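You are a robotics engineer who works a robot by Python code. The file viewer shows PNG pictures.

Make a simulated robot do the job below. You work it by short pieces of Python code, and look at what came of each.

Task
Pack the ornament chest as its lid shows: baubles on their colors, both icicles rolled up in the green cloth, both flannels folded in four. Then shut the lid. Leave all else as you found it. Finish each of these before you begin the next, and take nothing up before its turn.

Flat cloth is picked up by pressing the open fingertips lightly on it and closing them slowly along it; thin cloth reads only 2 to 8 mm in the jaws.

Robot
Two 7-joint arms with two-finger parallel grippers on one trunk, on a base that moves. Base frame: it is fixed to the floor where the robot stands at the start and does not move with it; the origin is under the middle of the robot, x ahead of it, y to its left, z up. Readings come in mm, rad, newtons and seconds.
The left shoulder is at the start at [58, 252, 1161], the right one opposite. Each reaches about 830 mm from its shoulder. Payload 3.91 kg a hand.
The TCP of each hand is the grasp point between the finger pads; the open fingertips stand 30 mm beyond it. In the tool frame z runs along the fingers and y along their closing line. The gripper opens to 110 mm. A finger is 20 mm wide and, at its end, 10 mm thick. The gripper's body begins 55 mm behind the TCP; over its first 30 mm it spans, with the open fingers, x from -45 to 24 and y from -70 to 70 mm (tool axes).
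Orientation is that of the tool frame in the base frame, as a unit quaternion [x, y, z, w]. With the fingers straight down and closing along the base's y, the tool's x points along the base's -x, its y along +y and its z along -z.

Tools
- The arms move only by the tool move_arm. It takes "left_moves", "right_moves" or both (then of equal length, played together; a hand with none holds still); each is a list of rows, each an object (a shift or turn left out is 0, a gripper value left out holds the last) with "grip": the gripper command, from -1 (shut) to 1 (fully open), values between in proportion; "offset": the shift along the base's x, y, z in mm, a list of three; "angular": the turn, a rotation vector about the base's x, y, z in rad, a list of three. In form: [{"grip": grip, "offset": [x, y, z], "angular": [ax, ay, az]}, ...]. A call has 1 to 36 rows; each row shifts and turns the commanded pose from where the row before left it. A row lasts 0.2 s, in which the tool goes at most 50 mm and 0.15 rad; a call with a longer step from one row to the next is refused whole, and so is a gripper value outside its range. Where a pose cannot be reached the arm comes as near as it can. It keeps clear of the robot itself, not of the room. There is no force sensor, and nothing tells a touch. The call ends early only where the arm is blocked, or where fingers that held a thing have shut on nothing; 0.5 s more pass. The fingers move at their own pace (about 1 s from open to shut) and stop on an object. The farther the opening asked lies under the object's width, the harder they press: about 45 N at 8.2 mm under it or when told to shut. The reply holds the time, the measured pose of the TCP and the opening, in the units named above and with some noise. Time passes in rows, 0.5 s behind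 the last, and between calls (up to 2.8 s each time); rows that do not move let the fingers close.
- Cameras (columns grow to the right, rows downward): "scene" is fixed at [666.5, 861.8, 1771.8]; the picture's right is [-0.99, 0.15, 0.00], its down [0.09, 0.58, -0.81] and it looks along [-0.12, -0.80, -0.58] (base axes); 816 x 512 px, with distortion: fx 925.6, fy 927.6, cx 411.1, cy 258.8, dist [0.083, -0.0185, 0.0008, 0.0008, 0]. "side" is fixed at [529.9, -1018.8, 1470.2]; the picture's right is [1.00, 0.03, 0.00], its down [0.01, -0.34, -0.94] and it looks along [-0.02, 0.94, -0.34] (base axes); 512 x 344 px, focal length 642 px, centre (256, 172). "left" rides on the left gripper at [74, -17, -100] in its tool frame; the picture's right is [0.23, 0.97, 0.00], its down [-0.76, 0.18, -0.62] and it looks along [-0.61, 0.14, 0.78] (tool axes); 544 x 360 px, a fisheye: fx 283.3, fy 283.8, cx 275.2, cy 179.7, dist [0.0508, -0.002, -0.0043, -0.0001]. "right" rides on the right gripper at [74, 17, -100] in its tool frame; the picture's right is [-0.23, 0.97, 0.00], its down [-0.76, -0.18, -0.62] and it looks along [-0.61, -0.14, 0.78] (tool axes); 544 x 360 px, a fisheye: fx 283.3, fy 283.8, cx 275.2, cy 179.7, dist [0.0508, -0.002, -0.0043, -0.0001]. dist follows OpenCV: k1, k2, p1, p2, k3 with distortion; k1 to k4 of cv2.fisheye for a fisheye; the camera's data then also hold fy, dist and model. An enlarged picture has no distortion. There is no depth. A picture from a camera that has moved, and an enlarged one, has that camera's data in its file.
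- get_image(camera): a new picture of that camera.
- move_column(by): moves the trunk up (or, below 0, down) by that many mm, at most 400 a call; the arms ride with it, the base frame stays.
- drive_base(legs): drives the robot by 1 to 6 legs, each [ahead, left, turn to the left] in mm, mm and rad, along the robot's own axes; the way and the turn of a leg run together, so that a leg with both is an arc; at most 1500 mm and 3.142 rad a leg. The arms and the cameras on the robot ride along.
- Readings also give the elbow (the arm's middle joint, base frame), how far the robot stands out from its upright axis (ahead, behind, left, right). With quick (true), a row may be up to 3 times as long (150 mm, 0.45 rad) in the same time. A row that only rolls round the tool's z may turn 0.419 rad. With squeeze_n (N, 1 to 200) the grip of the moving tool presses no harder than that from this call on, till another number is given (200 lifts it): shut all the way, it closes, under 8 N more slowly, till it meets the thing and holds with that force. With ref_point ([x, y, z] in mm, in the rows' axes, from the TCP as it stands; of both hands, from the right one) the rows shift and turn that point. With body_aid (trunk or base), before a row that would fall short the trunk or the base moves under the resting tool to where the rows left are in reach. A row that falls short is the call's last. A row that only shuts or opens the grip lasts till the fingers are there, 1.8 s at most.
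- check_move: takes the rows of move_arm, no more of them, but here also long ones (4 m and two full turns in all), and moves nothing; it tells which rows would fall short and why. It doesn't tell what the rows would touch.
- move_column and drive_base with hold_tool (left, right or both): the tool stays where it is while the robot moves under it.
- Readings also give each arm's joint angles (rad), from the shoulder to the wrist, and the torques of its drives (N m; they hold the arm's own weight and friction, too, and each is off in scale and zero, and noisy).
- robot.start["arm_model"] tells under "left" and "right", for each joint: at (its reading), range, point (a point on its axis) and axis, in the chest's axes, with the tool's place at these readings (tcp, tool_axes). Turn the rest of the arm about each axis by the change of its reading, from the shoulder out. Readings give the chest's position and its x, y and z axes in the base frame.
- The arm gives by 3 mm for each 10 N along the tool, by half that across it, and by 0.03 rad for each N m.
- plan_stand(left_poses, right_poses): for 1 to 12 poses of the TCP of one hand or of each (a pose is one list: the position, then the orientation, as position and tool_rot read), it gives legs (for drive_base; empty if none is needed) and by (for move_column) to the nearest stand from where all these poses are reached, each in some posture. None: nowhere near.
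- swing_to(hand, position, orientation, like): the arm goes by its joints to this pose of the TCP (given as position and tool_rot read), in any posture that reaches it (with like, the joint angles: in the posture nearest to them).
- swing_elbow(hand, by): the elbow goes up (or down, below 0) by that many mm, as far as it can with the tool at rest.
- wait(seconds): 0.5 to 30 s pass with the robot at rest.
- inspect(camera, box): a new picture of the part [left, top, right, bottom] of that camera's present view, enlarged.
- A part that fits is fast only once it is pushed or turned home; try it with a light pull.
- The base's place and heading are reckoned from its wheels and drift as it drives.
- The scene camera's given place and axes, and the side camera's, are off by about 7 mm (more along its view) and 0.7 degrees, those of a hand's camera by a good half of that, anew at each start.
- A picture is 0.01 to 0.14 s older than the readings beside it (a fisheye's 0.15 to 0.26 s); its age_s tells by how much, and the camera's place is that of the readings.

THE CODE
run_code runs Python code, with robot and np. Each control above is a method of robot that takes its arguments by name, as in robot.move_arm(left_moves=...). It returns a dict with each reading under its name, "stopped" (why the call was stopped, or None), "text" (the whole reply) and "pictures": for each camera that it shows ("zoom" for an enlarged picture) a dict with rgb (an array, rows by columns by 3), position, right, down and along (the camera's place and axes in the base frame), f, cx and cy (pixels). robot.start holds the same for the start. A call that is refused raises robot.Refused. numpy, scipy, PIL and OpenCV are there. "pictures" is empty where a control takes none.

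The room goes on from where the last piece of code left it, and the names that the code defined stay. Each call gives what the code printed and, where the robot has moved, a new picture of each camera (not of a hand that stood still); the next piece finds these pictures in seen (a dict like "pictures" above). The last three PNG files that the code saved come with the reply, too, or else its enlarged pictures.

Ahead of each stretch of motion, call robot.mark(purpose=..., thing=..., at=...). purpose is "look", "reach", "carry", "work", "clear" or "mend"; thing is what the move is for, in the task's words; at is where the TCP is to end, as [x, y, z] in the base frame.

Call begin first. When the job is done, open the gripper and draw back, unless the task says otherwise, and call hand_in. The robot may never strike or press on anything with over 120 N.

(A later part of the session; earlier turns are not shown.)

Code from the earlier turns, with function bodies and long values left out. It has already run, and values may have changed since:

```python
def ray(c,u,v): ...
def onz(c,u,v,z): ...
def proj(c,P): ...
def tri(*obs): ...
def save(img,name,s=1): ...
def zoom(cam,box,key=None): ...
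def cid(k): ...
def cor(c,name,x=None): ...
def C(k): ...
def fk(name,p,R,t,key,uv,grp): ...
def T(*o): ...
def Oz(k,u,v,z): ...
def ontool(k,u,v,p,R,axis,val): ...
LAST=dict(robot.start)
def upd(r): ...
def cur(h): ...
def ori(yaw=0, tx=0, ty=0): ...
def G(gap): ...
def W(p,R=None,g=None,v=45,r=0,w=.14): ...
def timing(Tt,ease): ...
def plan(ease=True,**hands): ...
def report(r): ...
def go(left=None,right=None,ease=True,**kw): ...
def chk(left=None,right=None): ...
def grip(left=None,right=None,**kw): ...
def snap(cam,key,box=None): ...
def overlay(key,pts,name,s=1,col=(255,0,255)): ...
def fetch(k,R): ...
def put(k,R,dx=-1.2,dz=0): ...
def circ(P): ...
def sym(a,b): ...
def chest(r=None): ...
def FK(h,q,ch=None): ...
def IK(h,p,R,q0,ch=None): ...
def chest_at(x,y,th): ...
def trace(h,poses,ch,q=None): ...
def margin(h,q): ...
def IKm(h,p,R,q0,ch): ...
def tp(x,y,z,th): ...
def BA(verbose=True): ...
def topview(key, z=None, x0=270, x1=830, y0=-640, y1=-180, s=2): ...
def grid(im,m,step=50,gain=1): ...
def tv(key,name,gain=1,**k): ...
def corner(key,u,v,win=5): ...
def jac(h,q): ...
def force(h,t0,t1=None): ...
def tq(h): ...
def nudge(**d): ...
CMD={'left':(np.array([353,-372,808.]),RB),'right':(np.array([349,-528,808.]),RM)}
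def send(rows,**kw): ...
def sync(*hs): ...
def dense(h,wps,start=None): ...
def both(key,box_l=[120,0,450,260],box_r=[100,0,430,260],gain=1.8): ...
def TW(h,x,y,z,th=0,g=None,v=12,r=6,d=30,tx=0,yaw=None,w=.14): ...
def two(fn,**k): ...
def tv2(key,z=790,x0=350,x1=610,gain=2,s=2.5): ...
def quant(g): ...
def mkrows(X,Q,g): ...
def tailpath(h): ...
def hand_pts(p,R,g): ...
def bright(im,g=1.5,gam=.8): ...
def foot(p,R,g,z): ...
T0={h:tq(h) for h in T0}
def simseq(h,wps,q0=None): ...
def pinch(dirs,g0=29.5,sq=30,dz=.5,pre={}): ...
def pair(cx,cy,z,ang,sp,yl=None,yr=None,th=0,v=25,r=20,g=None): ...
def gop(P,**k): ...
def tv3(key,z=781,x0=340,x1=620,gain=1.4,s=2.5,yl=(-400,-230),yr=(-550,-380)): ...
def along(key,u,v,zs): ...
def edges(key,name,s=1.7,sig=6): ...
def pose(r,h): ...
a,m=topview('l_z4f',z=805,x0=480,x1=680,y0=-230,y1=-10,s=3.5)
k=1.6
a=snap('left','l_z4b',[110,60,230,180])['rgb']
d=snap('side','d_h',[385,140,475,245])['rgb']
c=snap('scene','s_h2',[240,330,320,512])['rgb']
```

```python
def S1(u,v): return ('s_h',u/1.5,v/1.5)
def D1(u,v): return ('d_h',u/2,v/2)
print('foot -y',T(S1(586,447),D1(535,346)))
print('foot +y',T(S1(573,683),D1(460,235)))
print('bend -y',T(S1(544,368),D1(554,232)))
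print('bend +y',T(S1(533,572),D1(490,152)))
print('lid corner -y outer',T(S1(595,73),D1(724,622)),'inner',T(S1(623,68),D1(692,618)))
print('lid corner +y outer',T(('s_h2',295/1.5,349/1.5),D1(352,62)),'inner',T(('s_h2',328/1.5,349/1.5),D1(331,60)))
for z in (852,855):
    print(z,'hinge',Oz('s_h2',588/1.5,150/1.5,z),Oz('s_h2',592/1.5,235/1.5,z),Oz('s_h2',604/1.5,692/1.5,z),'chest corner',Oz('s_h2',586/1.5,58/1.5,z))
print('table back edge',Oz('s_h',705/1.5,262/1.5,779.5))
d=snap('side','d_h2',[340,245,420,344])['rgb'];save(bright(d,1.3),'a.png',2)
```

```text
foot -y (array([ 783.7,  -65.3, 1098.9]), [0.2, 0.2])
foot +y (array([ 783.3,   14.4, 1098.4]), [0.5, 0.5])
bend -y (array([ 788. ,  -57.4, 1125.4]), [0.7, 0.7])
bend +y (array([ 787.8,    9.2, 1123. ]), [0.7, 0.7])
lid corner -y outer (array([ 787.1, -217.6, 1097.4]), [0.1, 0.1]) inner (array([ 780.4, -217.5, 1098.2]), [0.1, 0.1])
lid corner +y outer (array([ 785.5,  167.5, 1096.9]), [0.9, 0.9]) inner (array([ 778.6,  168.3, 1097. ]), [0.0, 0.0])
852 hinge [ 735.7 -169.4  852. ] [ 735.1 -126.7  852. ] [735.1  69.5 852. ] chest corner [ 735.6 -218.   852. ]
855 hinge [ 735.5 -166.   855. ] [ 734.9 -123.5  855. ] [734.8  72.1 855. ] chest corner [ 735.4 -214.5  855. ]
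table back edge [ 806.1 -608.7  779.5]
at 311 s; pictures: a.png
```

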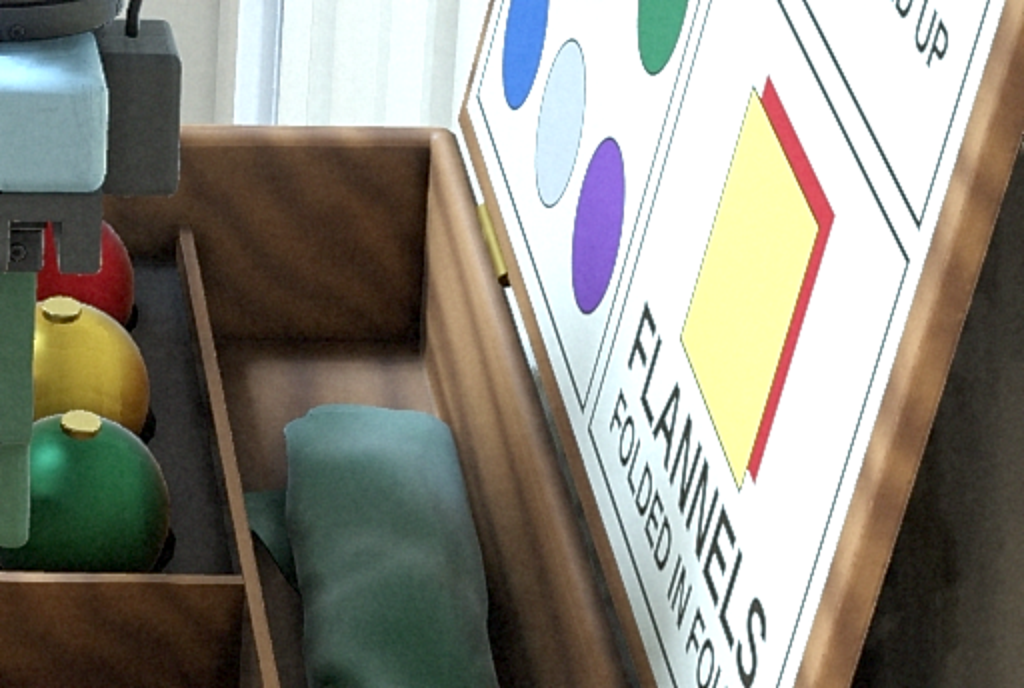

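```python
HG=np.array([736.,853.]);BAR=np.array([788.3,1126.]);YB=-25
def barW(phi,th,depth=10,g=None,v=25,r=0,w=.14,off=(0,0,0)):
    rr=np.linalg.norm(BAR-HG);a0=np.degrees(np.arctan2(BAR[1]-HG[1],HG[0]-BAR[0]))-100
    a=np.radians(phi+a0);b=np.array([HG[0]-rr*np.cos(a),YB,HG[1]+rr*np.sin(a)])+off
    R=ori(-90,ty=th);t=b+R.apply([0,0,depth]);return TW('left',*t,th=th,yaw=-90,g=g,v=v,r=r,w=w)
thf=lambda phi:np.interp(phi,[0,25,50,70,85,100],[14,8,-8,-30,-52,-70])
AP=[TW('left',598,-52,960,yaw=-28,th=-12,g=20,v=30,r=25),TW('left',660,-32,1095,yaw=-75,th=-48,g=20,v=35,r=25),barW(100,-70,depth=-32,g=20,v=25)]
q=simseq('left',AP+[barW(100,-70)]+[barW(p,thf(p)) for p in (85,70,50,35,25,12,0)])
chk(AP)
```

```text
left [592. -52. 989.] [ 2.14  1.13 -1.69  2.24  1.42 -1.5   0.88] err 0.0 margin [0.27 4.  ]
left [ 638.  -32. 1115.] [ 2.26  1.23 -1.55  2.41  1.01 -1.56  0.09] err 0.1 margin [0.11 4.  ]
left [ 730.  -25. 1147.] [ 2.    1.21 -1.4   2.24  0.5  -1.37 -0.23] err 0.0 margin [0.27 4.  ]
left [ 770.  -25. 1133.] [ 1.9   1.15 -1.34  2.1   0.45 -1.28 -0.27] err 0.0 margin [0.41 4.  ]
left [ 700.  -25. 1143.] [ 2.2   1.19 -1.46  2.21  0.94 -1.48 -0.32] err 0.0 margin [0.31 4.  ]
left [ 635.  -25. 1133.] [ 2.39  1.18 -1.56  2.2   1.42 -1.63 -0.33] err 0.0 margin [0.32 4.  ]
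left [ 558.  -25. 1088.] [ 2.42  1.2  -1.65  2.25  1.76 -1.69 -0.26] err 0.0 margin [0.26 4.  ]
left [ 511.  -25. 1036.] [ 2.32  1.25 -1.69  2.36  1.81 -1.64 -0.2 ] err 0.1 margin [0.16 4.  ]
left [489. -25. 994.] [ 2.2   1.26 -1.72  2.38  1.79 -1.59 -0.19] err 0.1 margin [0.13 4.  ]
left [469. -25. 934.] [ 1.98  1.26 -1.71  2.41  1.64 -1.51 -0.18] err 0.1 margin [0.1 4. ]
left [463. -25. 877.] [ 1.74  1.23 -1.67  2.35  1.51 -1.44 -0.21] err 0.1 margin [0.17 4.  ]
17 rows every row is in reach
at 311 s; pictures: scene, side
```

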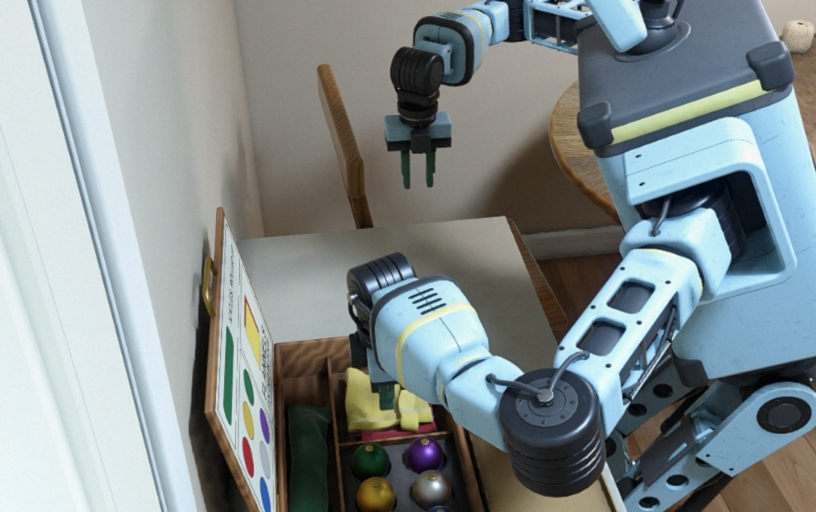

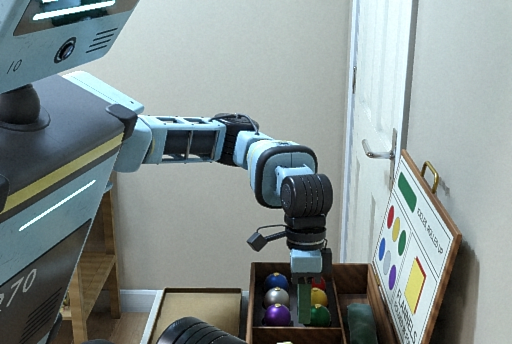

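```python
YB=-32
thf=lambda phi:np.interp(phi,[0,25,50,70,85,100],[17,11,-7,-30,-52,-70])
AP=[TW('left',604,-54,960,yaw=-28,th=-12,g=20,v=30,r=25),TW('left',680,-38,1095,yaw=-75,th=-48,g=20,v=35,r=25),barW(100,-70,depth=-30,g=20,v=25)]
chk(AP)
robot.mark(purpose='reach',thing='lid',at=[770,-32,1133])
go(left=AP)
snap('left','l_h1');d=snap('side','d_h3',[380,130,470,220])['rgb']
c=snap('scene','s_h3',[170,215,290,330])['rgb'];save(bright(c,1.3),'c.png',1.3)
overlay('l_h1',[[788.3,y,1126] for y in range(-55,10,8)]+[[783.5,y,1098.6] for y in (-65.3,14.4)],'a.png',2)
save(d,'b.png',2)
```

```text
16 rows every row is in reach
t=314.3 stopped=None | l [731.1, -31.6, 1145.7] z[0.94, -0.0, -0.35] gap 18.4 | r [470.4, -548.5, 934.9] z[-0.0, -0.0, -1.0] gap 29.9
at 314 s; pictures: scene, left, side, c.png, a.png, b.png
```

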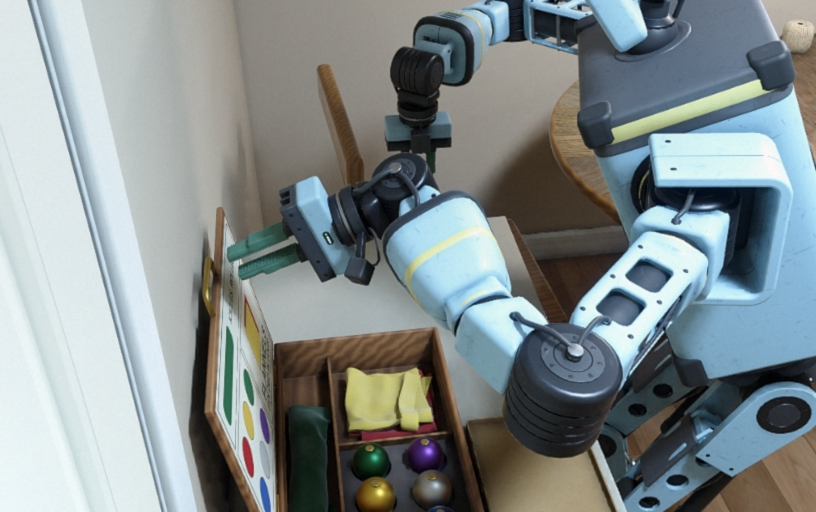

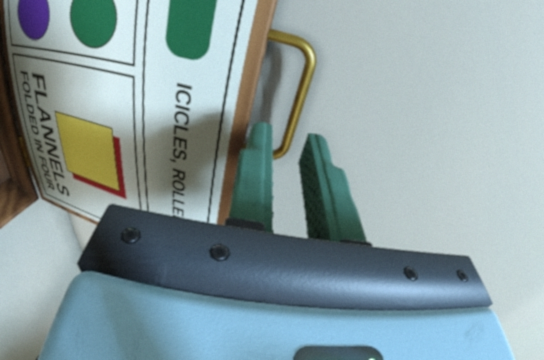

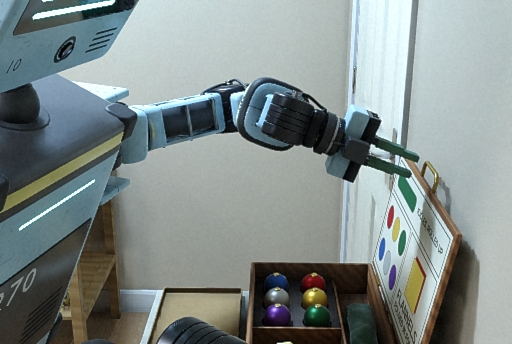

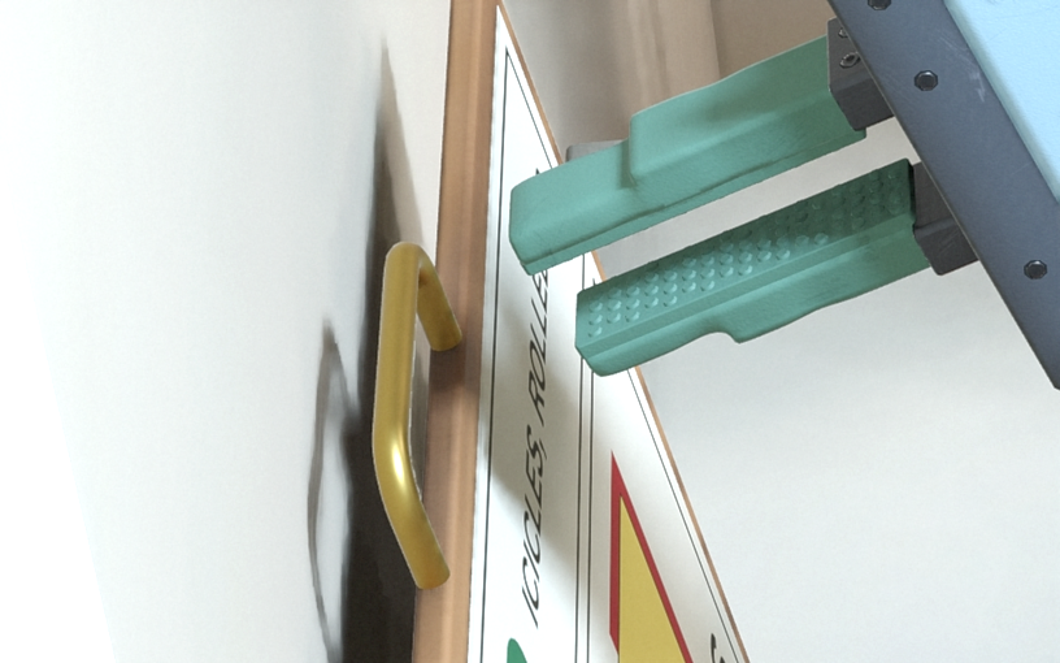

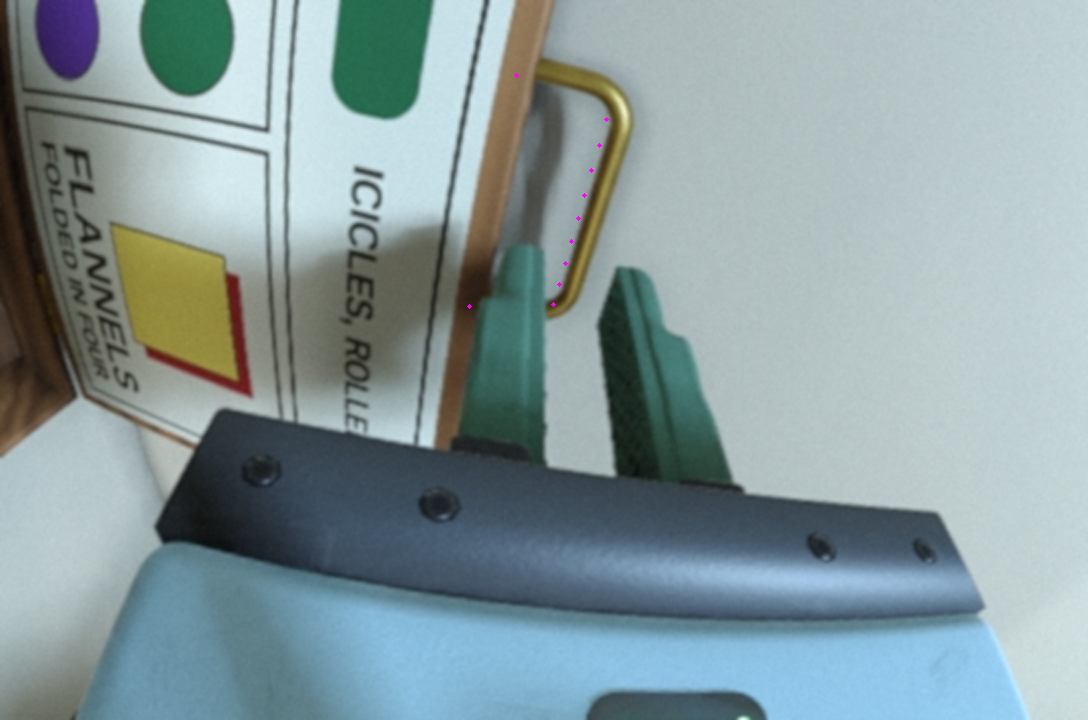

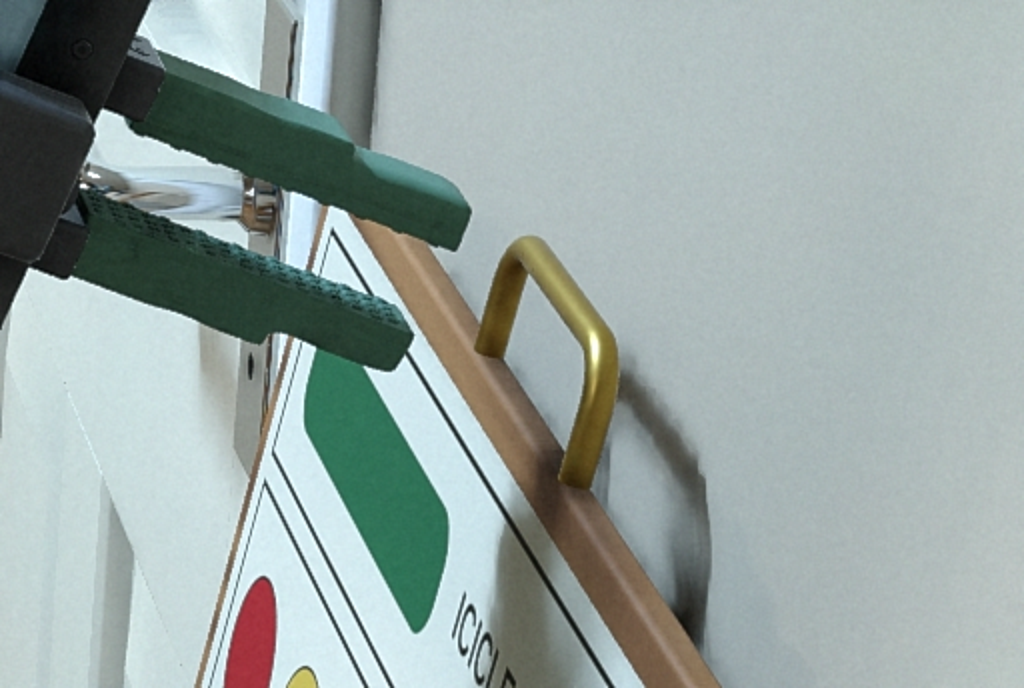

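```python
def S3(u,v): return ('s_h3',u/1.3,v/1.3)
def D3(u,v): return ('d_h3',u/2,v/2)
p,R=cur('left');g=LAST['left_finger_gap']
for nm,(x,y) in dict(low_my=(-10,-g/2),low_py=(10,-g/2),up_my=(-10,g/2),up_py=(10,g/2)).items():
    P3=p+R.apply([x,y,30]);print(nm,P3.round(1),(proj(C('s_h3'),[P3])[0]*1.3).round(0),(proj(C('d_h3'),[P3])[0]*2).round(0))
print('low -y',T(S3(577,292),D3(413,337)))
print('low +y',T(S3(577,345),D3(402,308)))
print('bar',T(S3(403,258),D3(601,340)),T(S3(392,450),D3(525,253)))
print('left cam + side: bend -y',T(('l_h1',562/2,303/2),D3(601,345)),'bend +y',T(('l_h1',616/2,100/2),D3(523,255)))
print(cur('left')[0],CMD['left'][0])
```

```text
low_my [ 756.   -41.7 1126.7] [563. 286.] [431. 314.]
low_py [ 756.1  -21.7 1126.7] [561. 344.] [412. 282.]
up_my [ 762.4  -41.7 1143.9] [520. 219.] [469. 236.]
up_py [ 762.5  -21.7 1143.9] [517. 277.] [449. 206.]
low -y (array([ 752.9,  -44.4, 1122.6]), [0.8, 0.8])
low +y (array([ 753.4,  -26.5, 1122.5]), [0.1, 0.1])
bar (array([ 788.2,  -56.4, 1126.5]), [0.4, 0.4]) (array([ 787.5,    6. , 1124.4]), [1.0, 1.0])
left cam + side: bend -y (array([ 789. ,  -54.8, 1126.9]), [2.1, 2.1]) bend +y (array([ 788.6,   13.9, 1124.2]), [3.1, 3.1])
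[ 731.1  -31.6 1145.7] [ 731.90375  -31.985   1146.53   ]
at 314 s; pictures: none, as the robot has not moved
```

```python
offf=lambda phi:np.array([np.interp(phi,[0,100],[2,2.8]),0,np.interp(phi,[0,100],[1,4.5])])
go(left=[barW(100,-70,depth=-12,g=18,v=12,r=4,off=offf(100)),barW(100,-70,depth=10,g=18,v=10,off=offf(100))])
T0['left']=tq('left')
a=snap('left','l_h2',[200,60,380,200])['rgb'];save(a,'a.png',1.3)
d=snap('side','d_h4',[390,140,460,205])['rgb'];save(d,'b.png',2)
c=snap('scene','s_h4',[185,235,255,315])['rgb'];save(bright(c,1.2),'c.png',1.2)
```

```text
t=315.7 stopped=None | l [772.4, -31.5, 1136.2] z[0.94, -0.0, -0.35] gap 18.4 | r [470.4, -548.4, 934.8] z[-0.0, -0.0, -1.0] gap 29.9
at 316 s; pictures: scene, left, side, a.png, b.png, c.png
```

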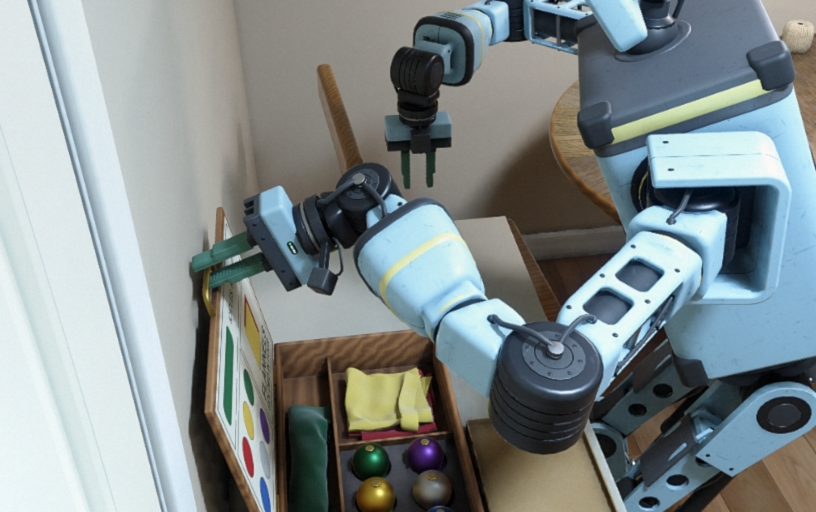

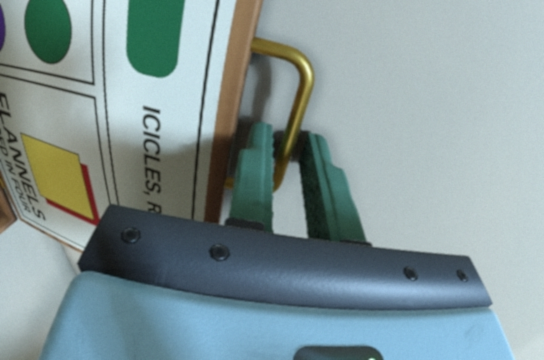

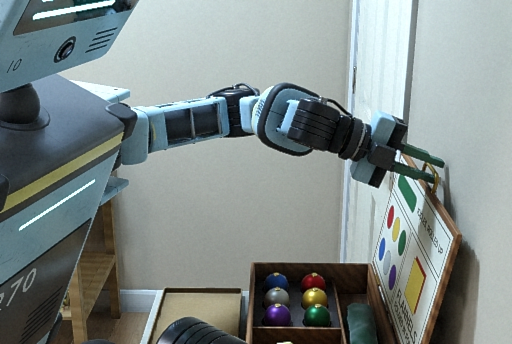

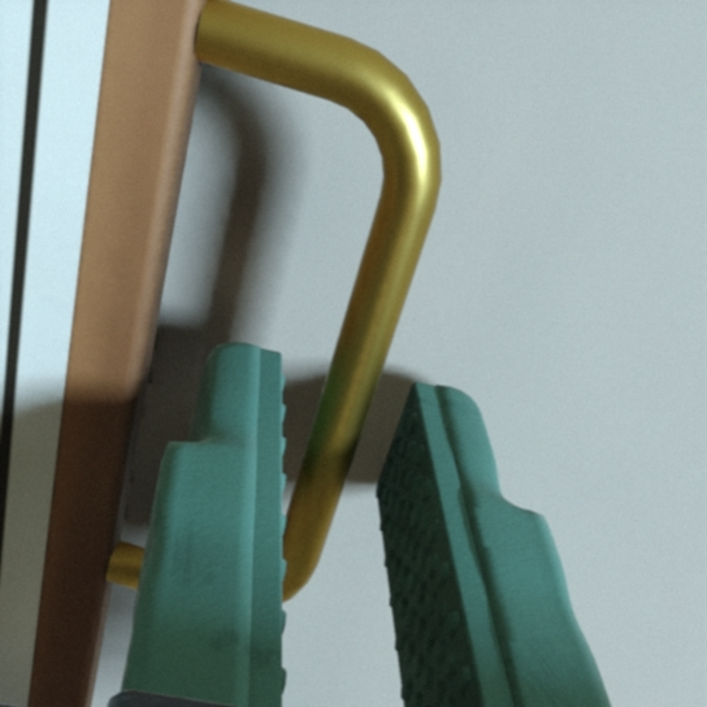

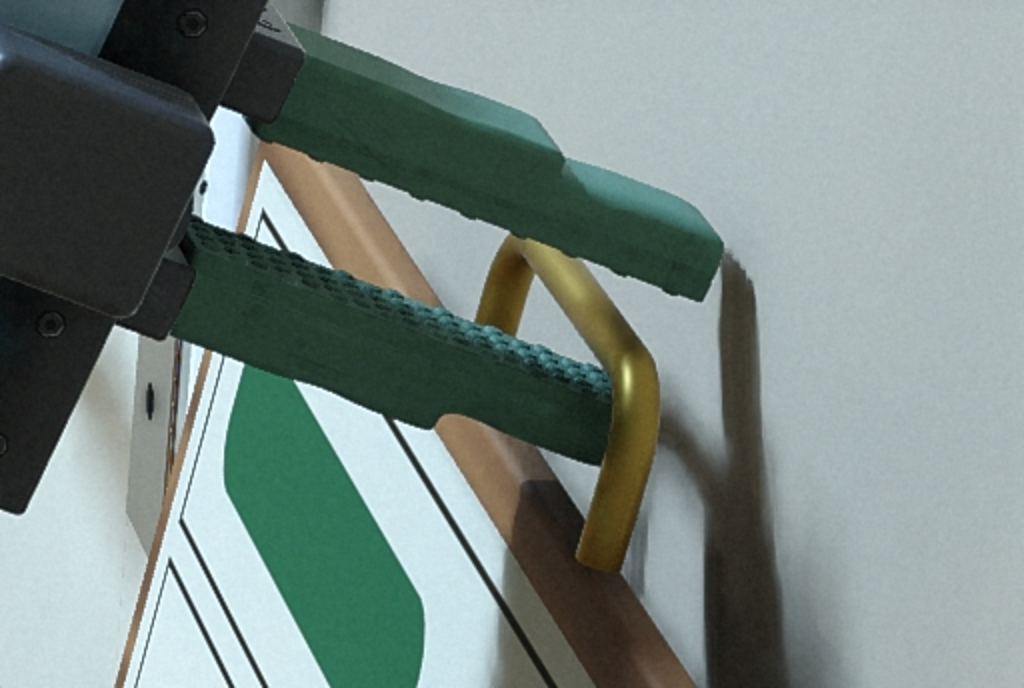

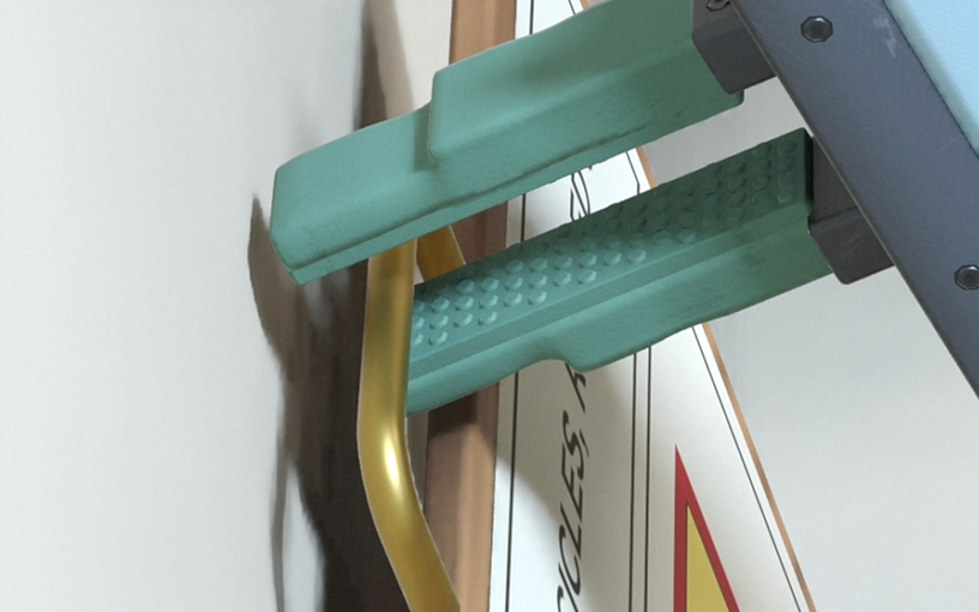

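```python
robot.mark(purpose='work',thing='lid',at=[615,-32,1128])
send(dict(left_moves=[dict(grip=-1)]),squeeze_n=22)
print(force('left',T0['left']))
SW=[barW(p,thf(p),v=v,r=3,off=offf(p),w=.1) for p,v in ((97,7),(93,12),(88,16),(83,18),(77,20),(71,20),(65,18))]
chk(SW)
go(left=SW)
a=snap('left','l_h5',[200,40,380,200])['rgb'];save(a,'a.png',1.3)
d=snap('side','d_h5',[270,130,380,215])['rgb'];save(d,'b.png',2)
print(LAST['left_joint torques'])
```

```text
t=317.1 stopped=None | l [772.0, -31.4, 1134.8] z[0.94, -0.0, -0.35] gap 6.5 | r [470.6, -548.5, 934.8] z[-0.0, -0.0, -1.0] gap 29.9
[-1.   0.  -4.7]
12 rows every row is in reach
t=320.0 stopped=None | l [615.4, -32.5, 1130.4] z[0.41, -0.0, -0.91] gap 6.5 | r [470.4, -548.6, 934.5] z[-0.0, -0.0, -1.0] gap 29.9
[11.5, -1.16, 5.42, -1.36, -0.43, -0.16, -0.09]
at 320 s; pictures: scene, left, side, a.png, b.png
```

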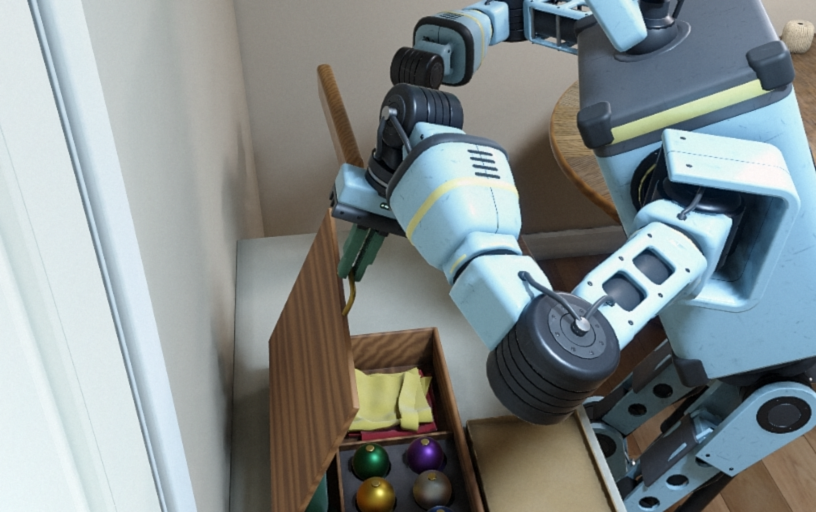

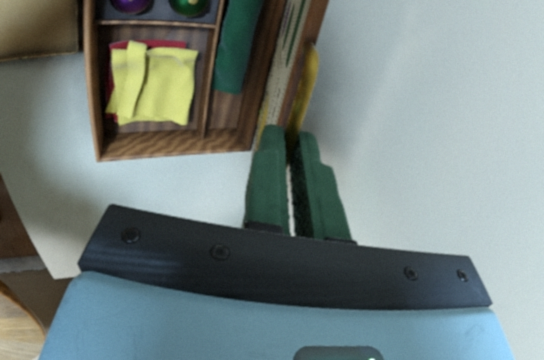

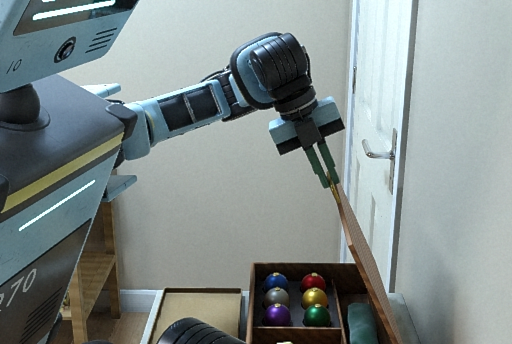

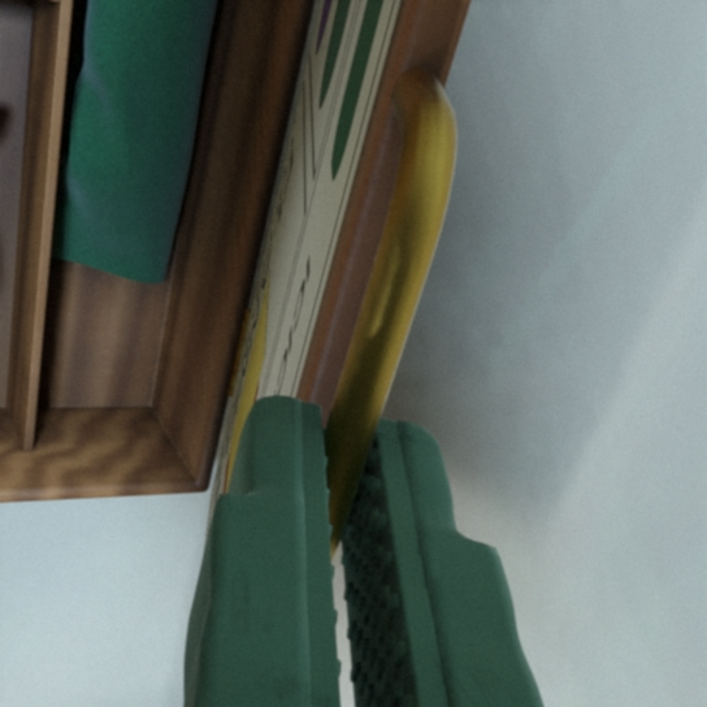

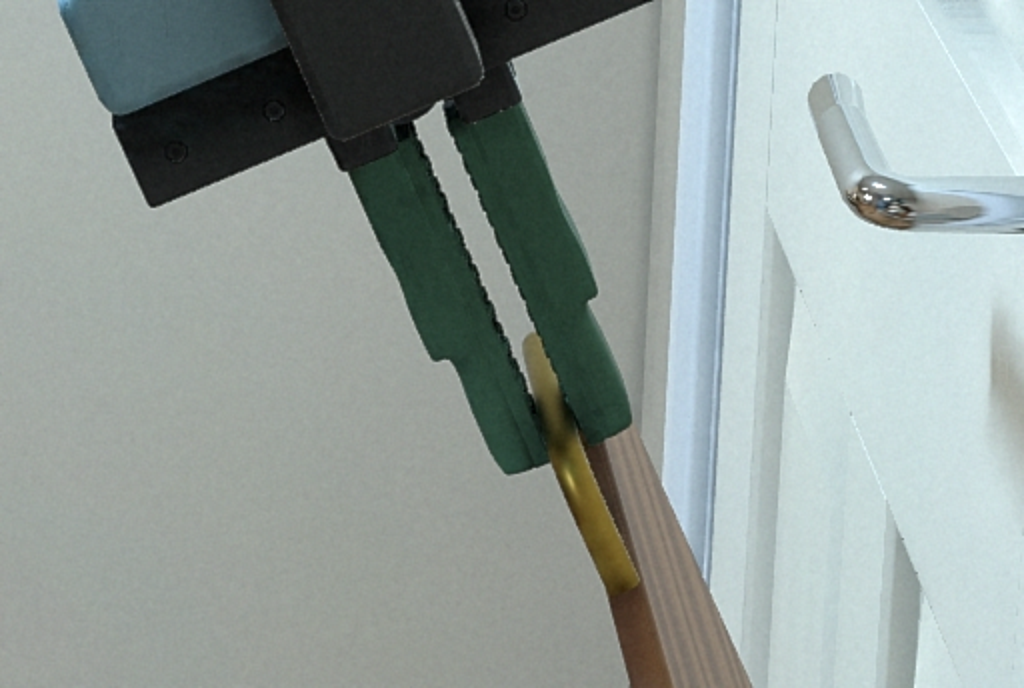

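```python
def Oy(key,u,v,y):
    a=Oz(key,u,v,1000.);b=Oz(key,u,v,1100.);t=(y-a[1])/(b[1]-a[1]);return a+t*(b-a)
b1=Oy('d_h5',567/2,462/2,-56.4);b2=Oy('d_h5',534/2,346/2,6.);f1=Oy('d_h5',549/2,463/2,-45.5);f2=Oy('d_h5',590/2,446/2,-45.5);foot1=Oy('d_h5',624/2,587/2,-65.3)
print(b1.round(1),b2.round(1),f1.round(1),f2.round(1),foot1.round(1))
p,R=cur('left');d=R.apply([0,0,1]);tip=(f1+f2)/2;bar=(b1+b2)/2
print('depth',((tip-bar)*[1,0,1])@d,'r',np.linalg.norm(bar[[0,2]]-HG),'foot r',np.linalg.norm(foot1[[0,2]]-HG),'was',np.linalg.norm(np.array([783.7,1098.9])-HG))
print('reported tip',p+30*d,'cmd',CMD['left'][0],p)
```

```text
[ 623.7  -56.4 1103.4] [ 622.1    6.  1105.4] [ 621.3  -45.5 1099. ] [ 629.2  -45.5 1102.7] [ 635.1  -65.3 1080.6]
depth 4.203589440557314 r 275.68490937622516 foot r 248.9548544531338 was 250.4837320066915
reported tip [ 627.80066942  -32.62442143 1103.0831935 ] cmd [ 616.54375  -31.995   1128.14   ] [ 615.4  -32.5 1130.4]
at 320 s; pictures: none, as the robot has not moved
```

```python
HG=np.array([738.6,853.])
offf=lambda phi:np.array([np.interp(phi,[0,65],[2,2.5]),0,np.interp(phi,[0,65],[0.5,2.2])])
a0=np.degrees(np.arctan2(BAR[1]-HG[1],HG[0]-BAR[0]))-100
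phi=np.degrees(np.arctan2(bar[2]-HG[1],HG[0]-bar[0]))-a0;print(phi,a0,np.linalg.norm(bar[[0,2]]-HG),np.linalg.norm(BAR-HG))
w=barW(phi-1,thf(65),depth=18,v=6,off=offf(65));print(w['p'],CMD['left'][0],w['p']-CMD['left'][0])
go(left=[w],squeeze_n=4)
d=snap('side','d_h5',[270,130,380,215])['rgb'];save(d,'b.png',2)
print(CMD['left'][0])
```

```text
64.97000975478575 0.3177742166317188 276.761749616194 277.48709879920546
[ 615.78326483  -32.         1116.15273071] [ 616.54375  -31.995   1128.14   ] [-7.60485168e-01 -5.00000000e-03 -1.19872693e+01]
t=320.8 stopped=None | l [609.8, -32.4, 1127.6] z[0.42, -0.01, -0.91] gap 6.5 | r [468.2, -548.8, 934.8] z[0.0, -0.0, -1.0] gap 29.9
[ 615.79375  -31.995   1116.14   ]
at 321 s; pictures: scene, left, side, b.png
```

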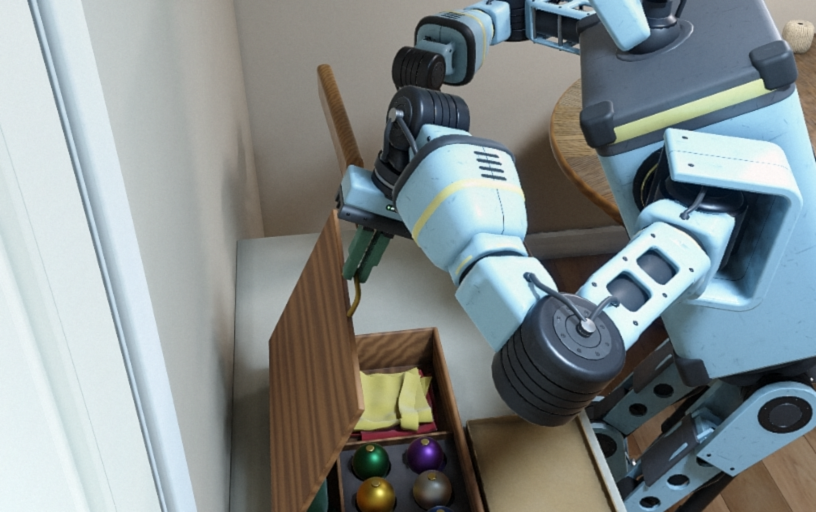

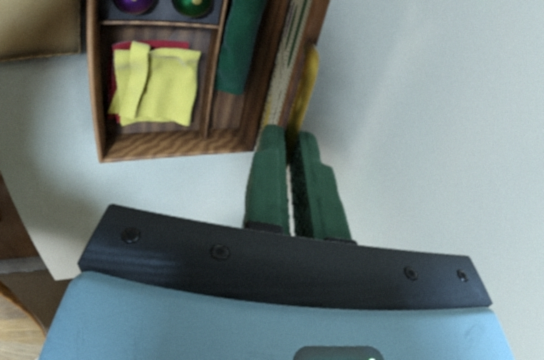

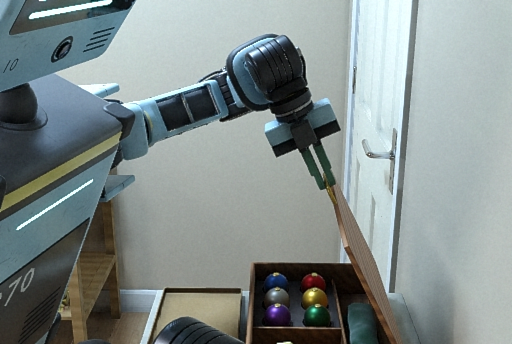

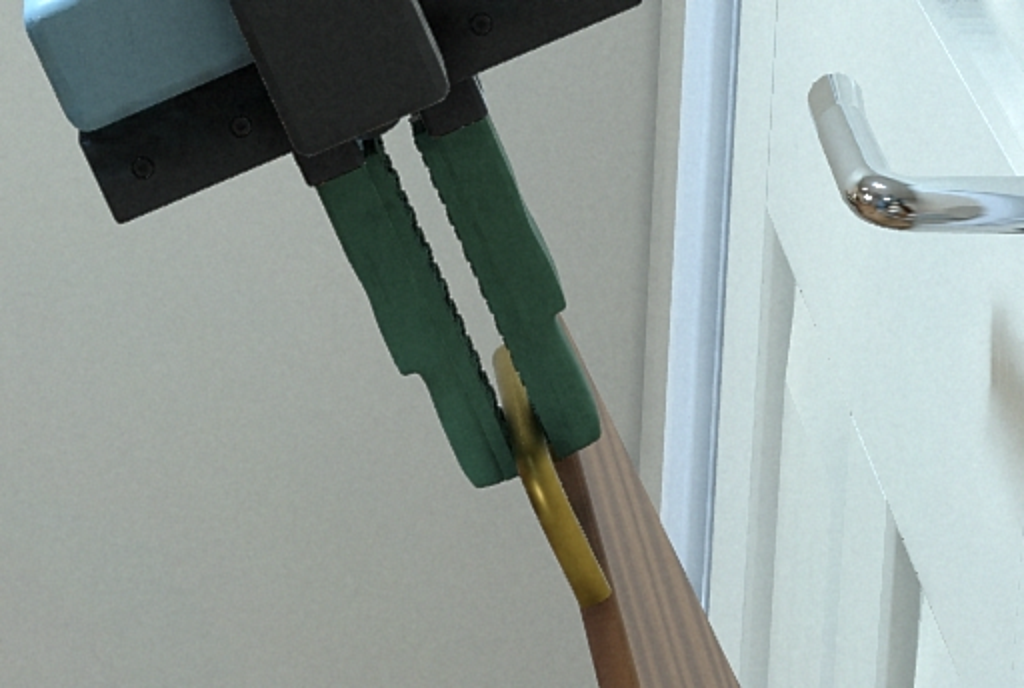

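```python
send(dict(left_moves=[dict(grip=G(12))]),squeeze_n=20)
send(dict(left_moves=[dict(grip=-1)]),squeeze_n=20)
d=snap('side','d_h6',[270,130,380,215])['rgb'];save(d,'b.png',2)
print(CMD['left'][0],cur('left')[0],LAST['left_joint torques'])
```

```text
t=322.3 stopped=None | l [615.0, -31.9, 1115.2] z[0.41, -0.0, -0.91] gap 12.6 | r [470.3, -548.7, 934.7] z[-0.0, -0.0, -1.0] gap 29.9
t=323.1 stopped=None | l [615.4, -32.0, 1115.3] z[0.41, -0.0, -0.91] gap 6.8 | r [470.4, -548.7, 934.6] z[-0.0, -0.0, -1.0] gap 29.9
[ 615.79375  -31.995   1116.14   ] [ 615.4  -32.  1115.3] [12.34, -0.81, 5.3, -2.03, -0.41, 0.03, -0.04]
at 323 s; pictures: scene, left, side, b.png
```

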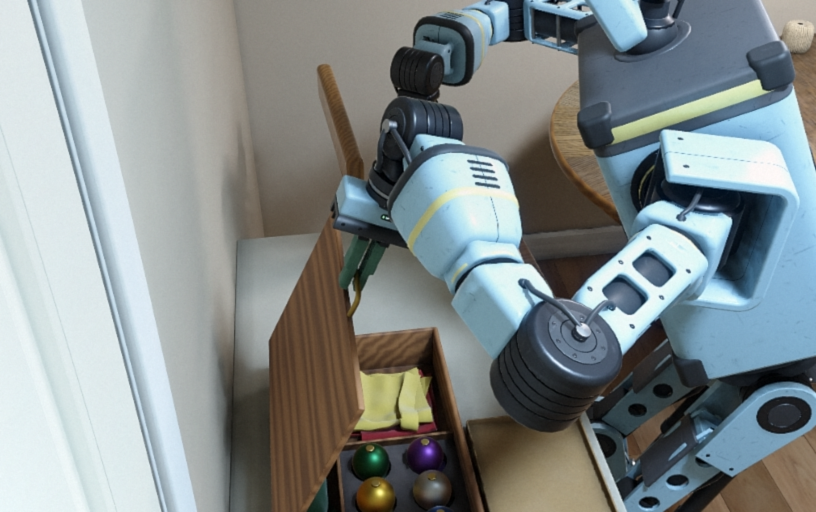

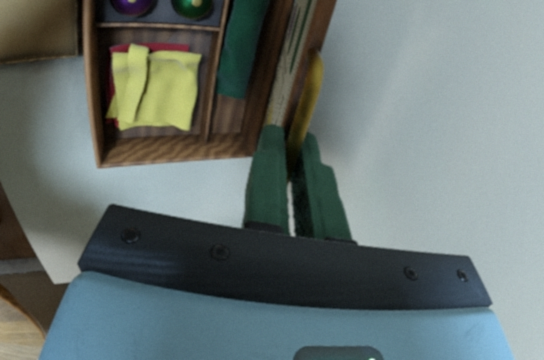

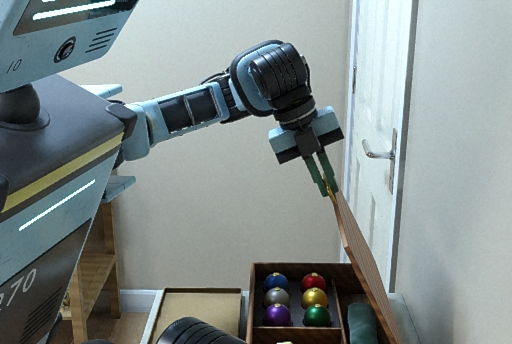

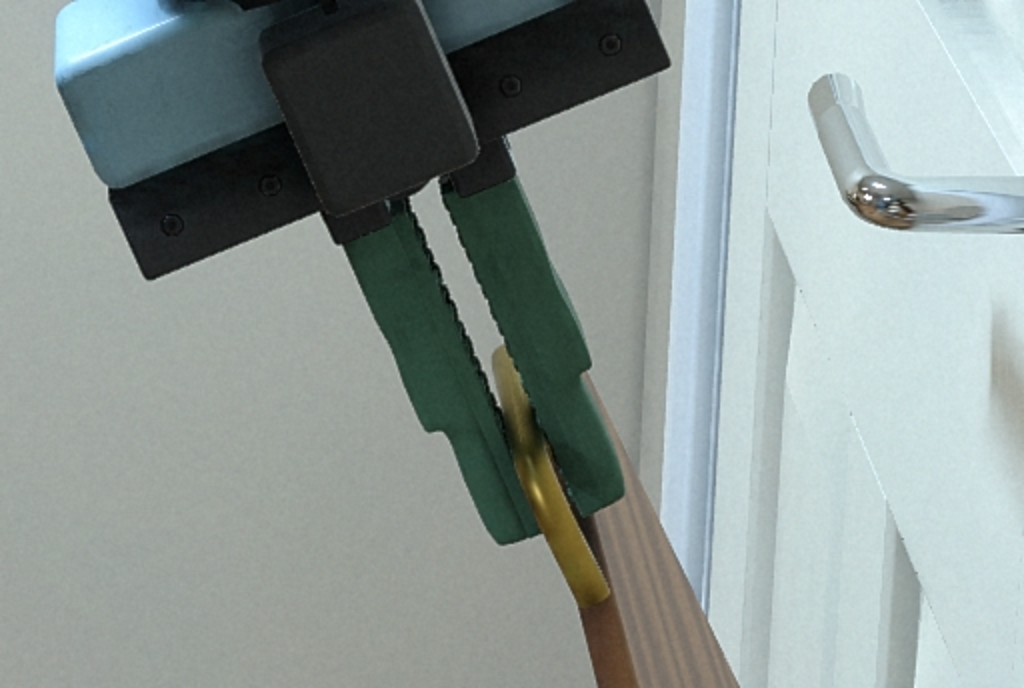

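```python
thf=lambda phi:np.interp(phi,[0,25,50,65,70],[16,10,-9,-24.25,-30])
SW=[barW(p,thf(p),depth=17,v=v,r=3,off=offf(p),w=.1) for p,v in ((59,14),(52,22),(45,24),(38,24),(31,24),(24,24),(17,22),(11,18),(5,12))]
chk(SW)
robot.mark(purpose='work',thing='lid',at=[466,-32,870])
go(left=SW)
T0['left']=tq('left')
print(CMD['left'][0])
d=snap('side','d_h7',[200,230,380,344])['rgb'];save(bright(d,1.2),'b.png',2)
a=snap('left','l_h7',[180,20,400,200])['rgb'];save(a,'a.png',1.3)
```

```text
16 rows every row is in reach
t=326.7 stopped=None | l [466.2, -32.8, 890.5] z[-0.25, -0.01, -0.97] gap 6.8 | r [470.6, -548.9, 934.4] z[-0.0, -0.0, -1.0] gap 29.9
[467.66375 -31.995   891.93   ]
at 327 s; pictures: scene, left, side, b.png, a.png
```

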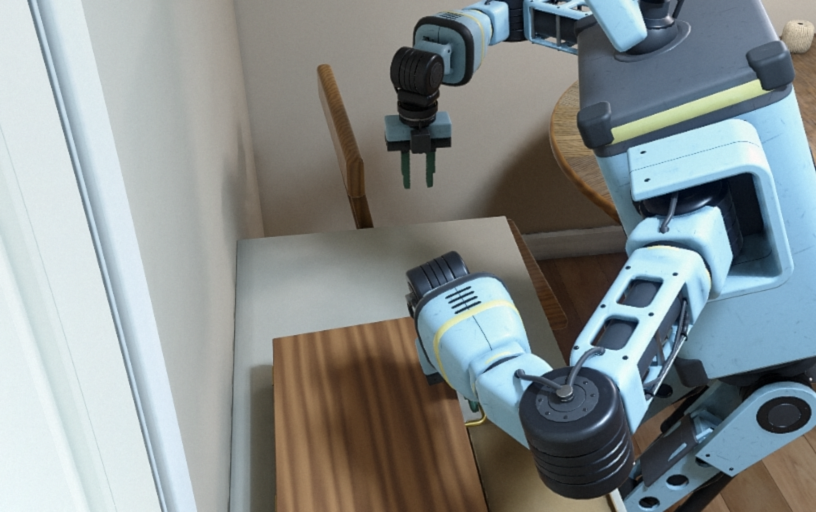

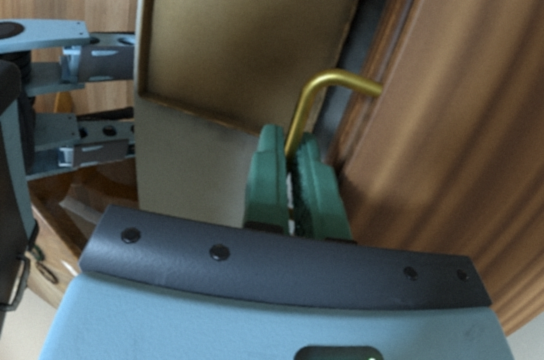

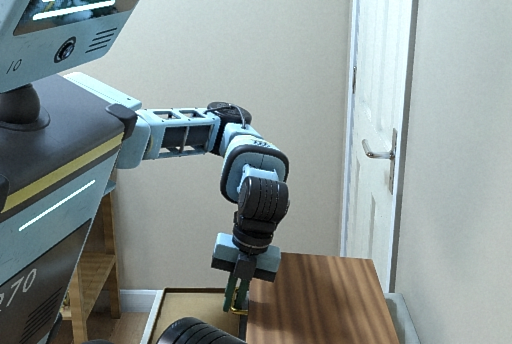

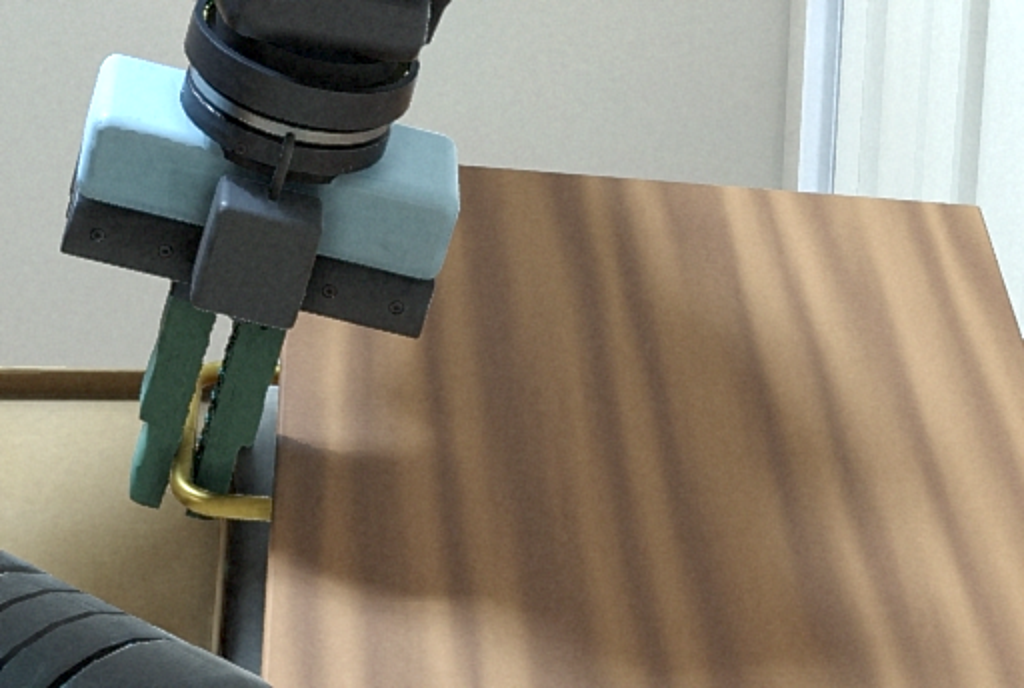

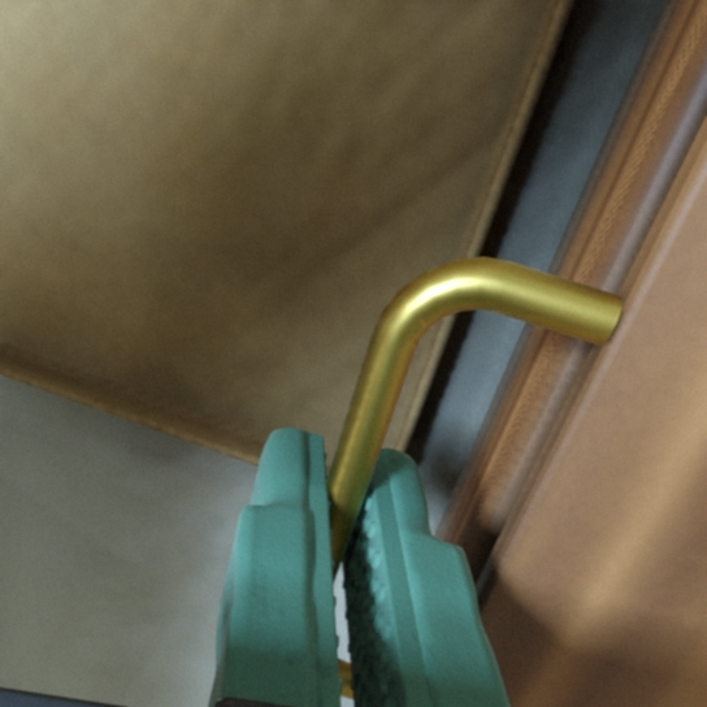

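```python
def Oy(key,u,v,y):
    a=Oz(key,u,v,800.);b=Oz(key,u,v,900.);t=(y-a[1])/(b[1]-a[1]);return a+t*(b-a)
foot1=Oy('d_h7',272/2,510/2,-65.3);b1=Oy('d_h7',182/2,482/2,-56.4);print(foot1,b1)
rem=(foot1[2]-856.5)*277.5/250;print('remaining',rem)
if 10<rem<32:
    p,R=CMD['left']
    go(left=[W(p+[-.6,0,-(rem-5)],R,None,9,2),W(p+[-1,0,-(rem+2.5)],R,None,4)])
    print(force('left',T0['left']),CMD['left'][0],cur('left')[0])
    d=snap('side','d_h8',[200,230,380,344])['rgb'];save(bright(d,1.2),'b.png',2)
    a=snap('left','l_h8',[180,20,400,200])['rgb'];save(a,'a.png',1.3)
```

```text
[489.048 -65.3   875.75 ] [461.51852308 -56.4        879.44615385]
remaining 21.3675
t=328.0 stopped=None | l [465.1, -32.5, 869.6] z[-0.25, -0.01, -0.97] gap 6.8 | r [470.1, -548.9, 934.7] z[-0.0, -0.0, -1.0] gap 29.9
[-2.9  1.3 10.2] [466.66375 -31.995   868.06   ] [465.1 -32.5 869.6]
at 328 s; pictures: scene, left, side, b.png, a.png
```

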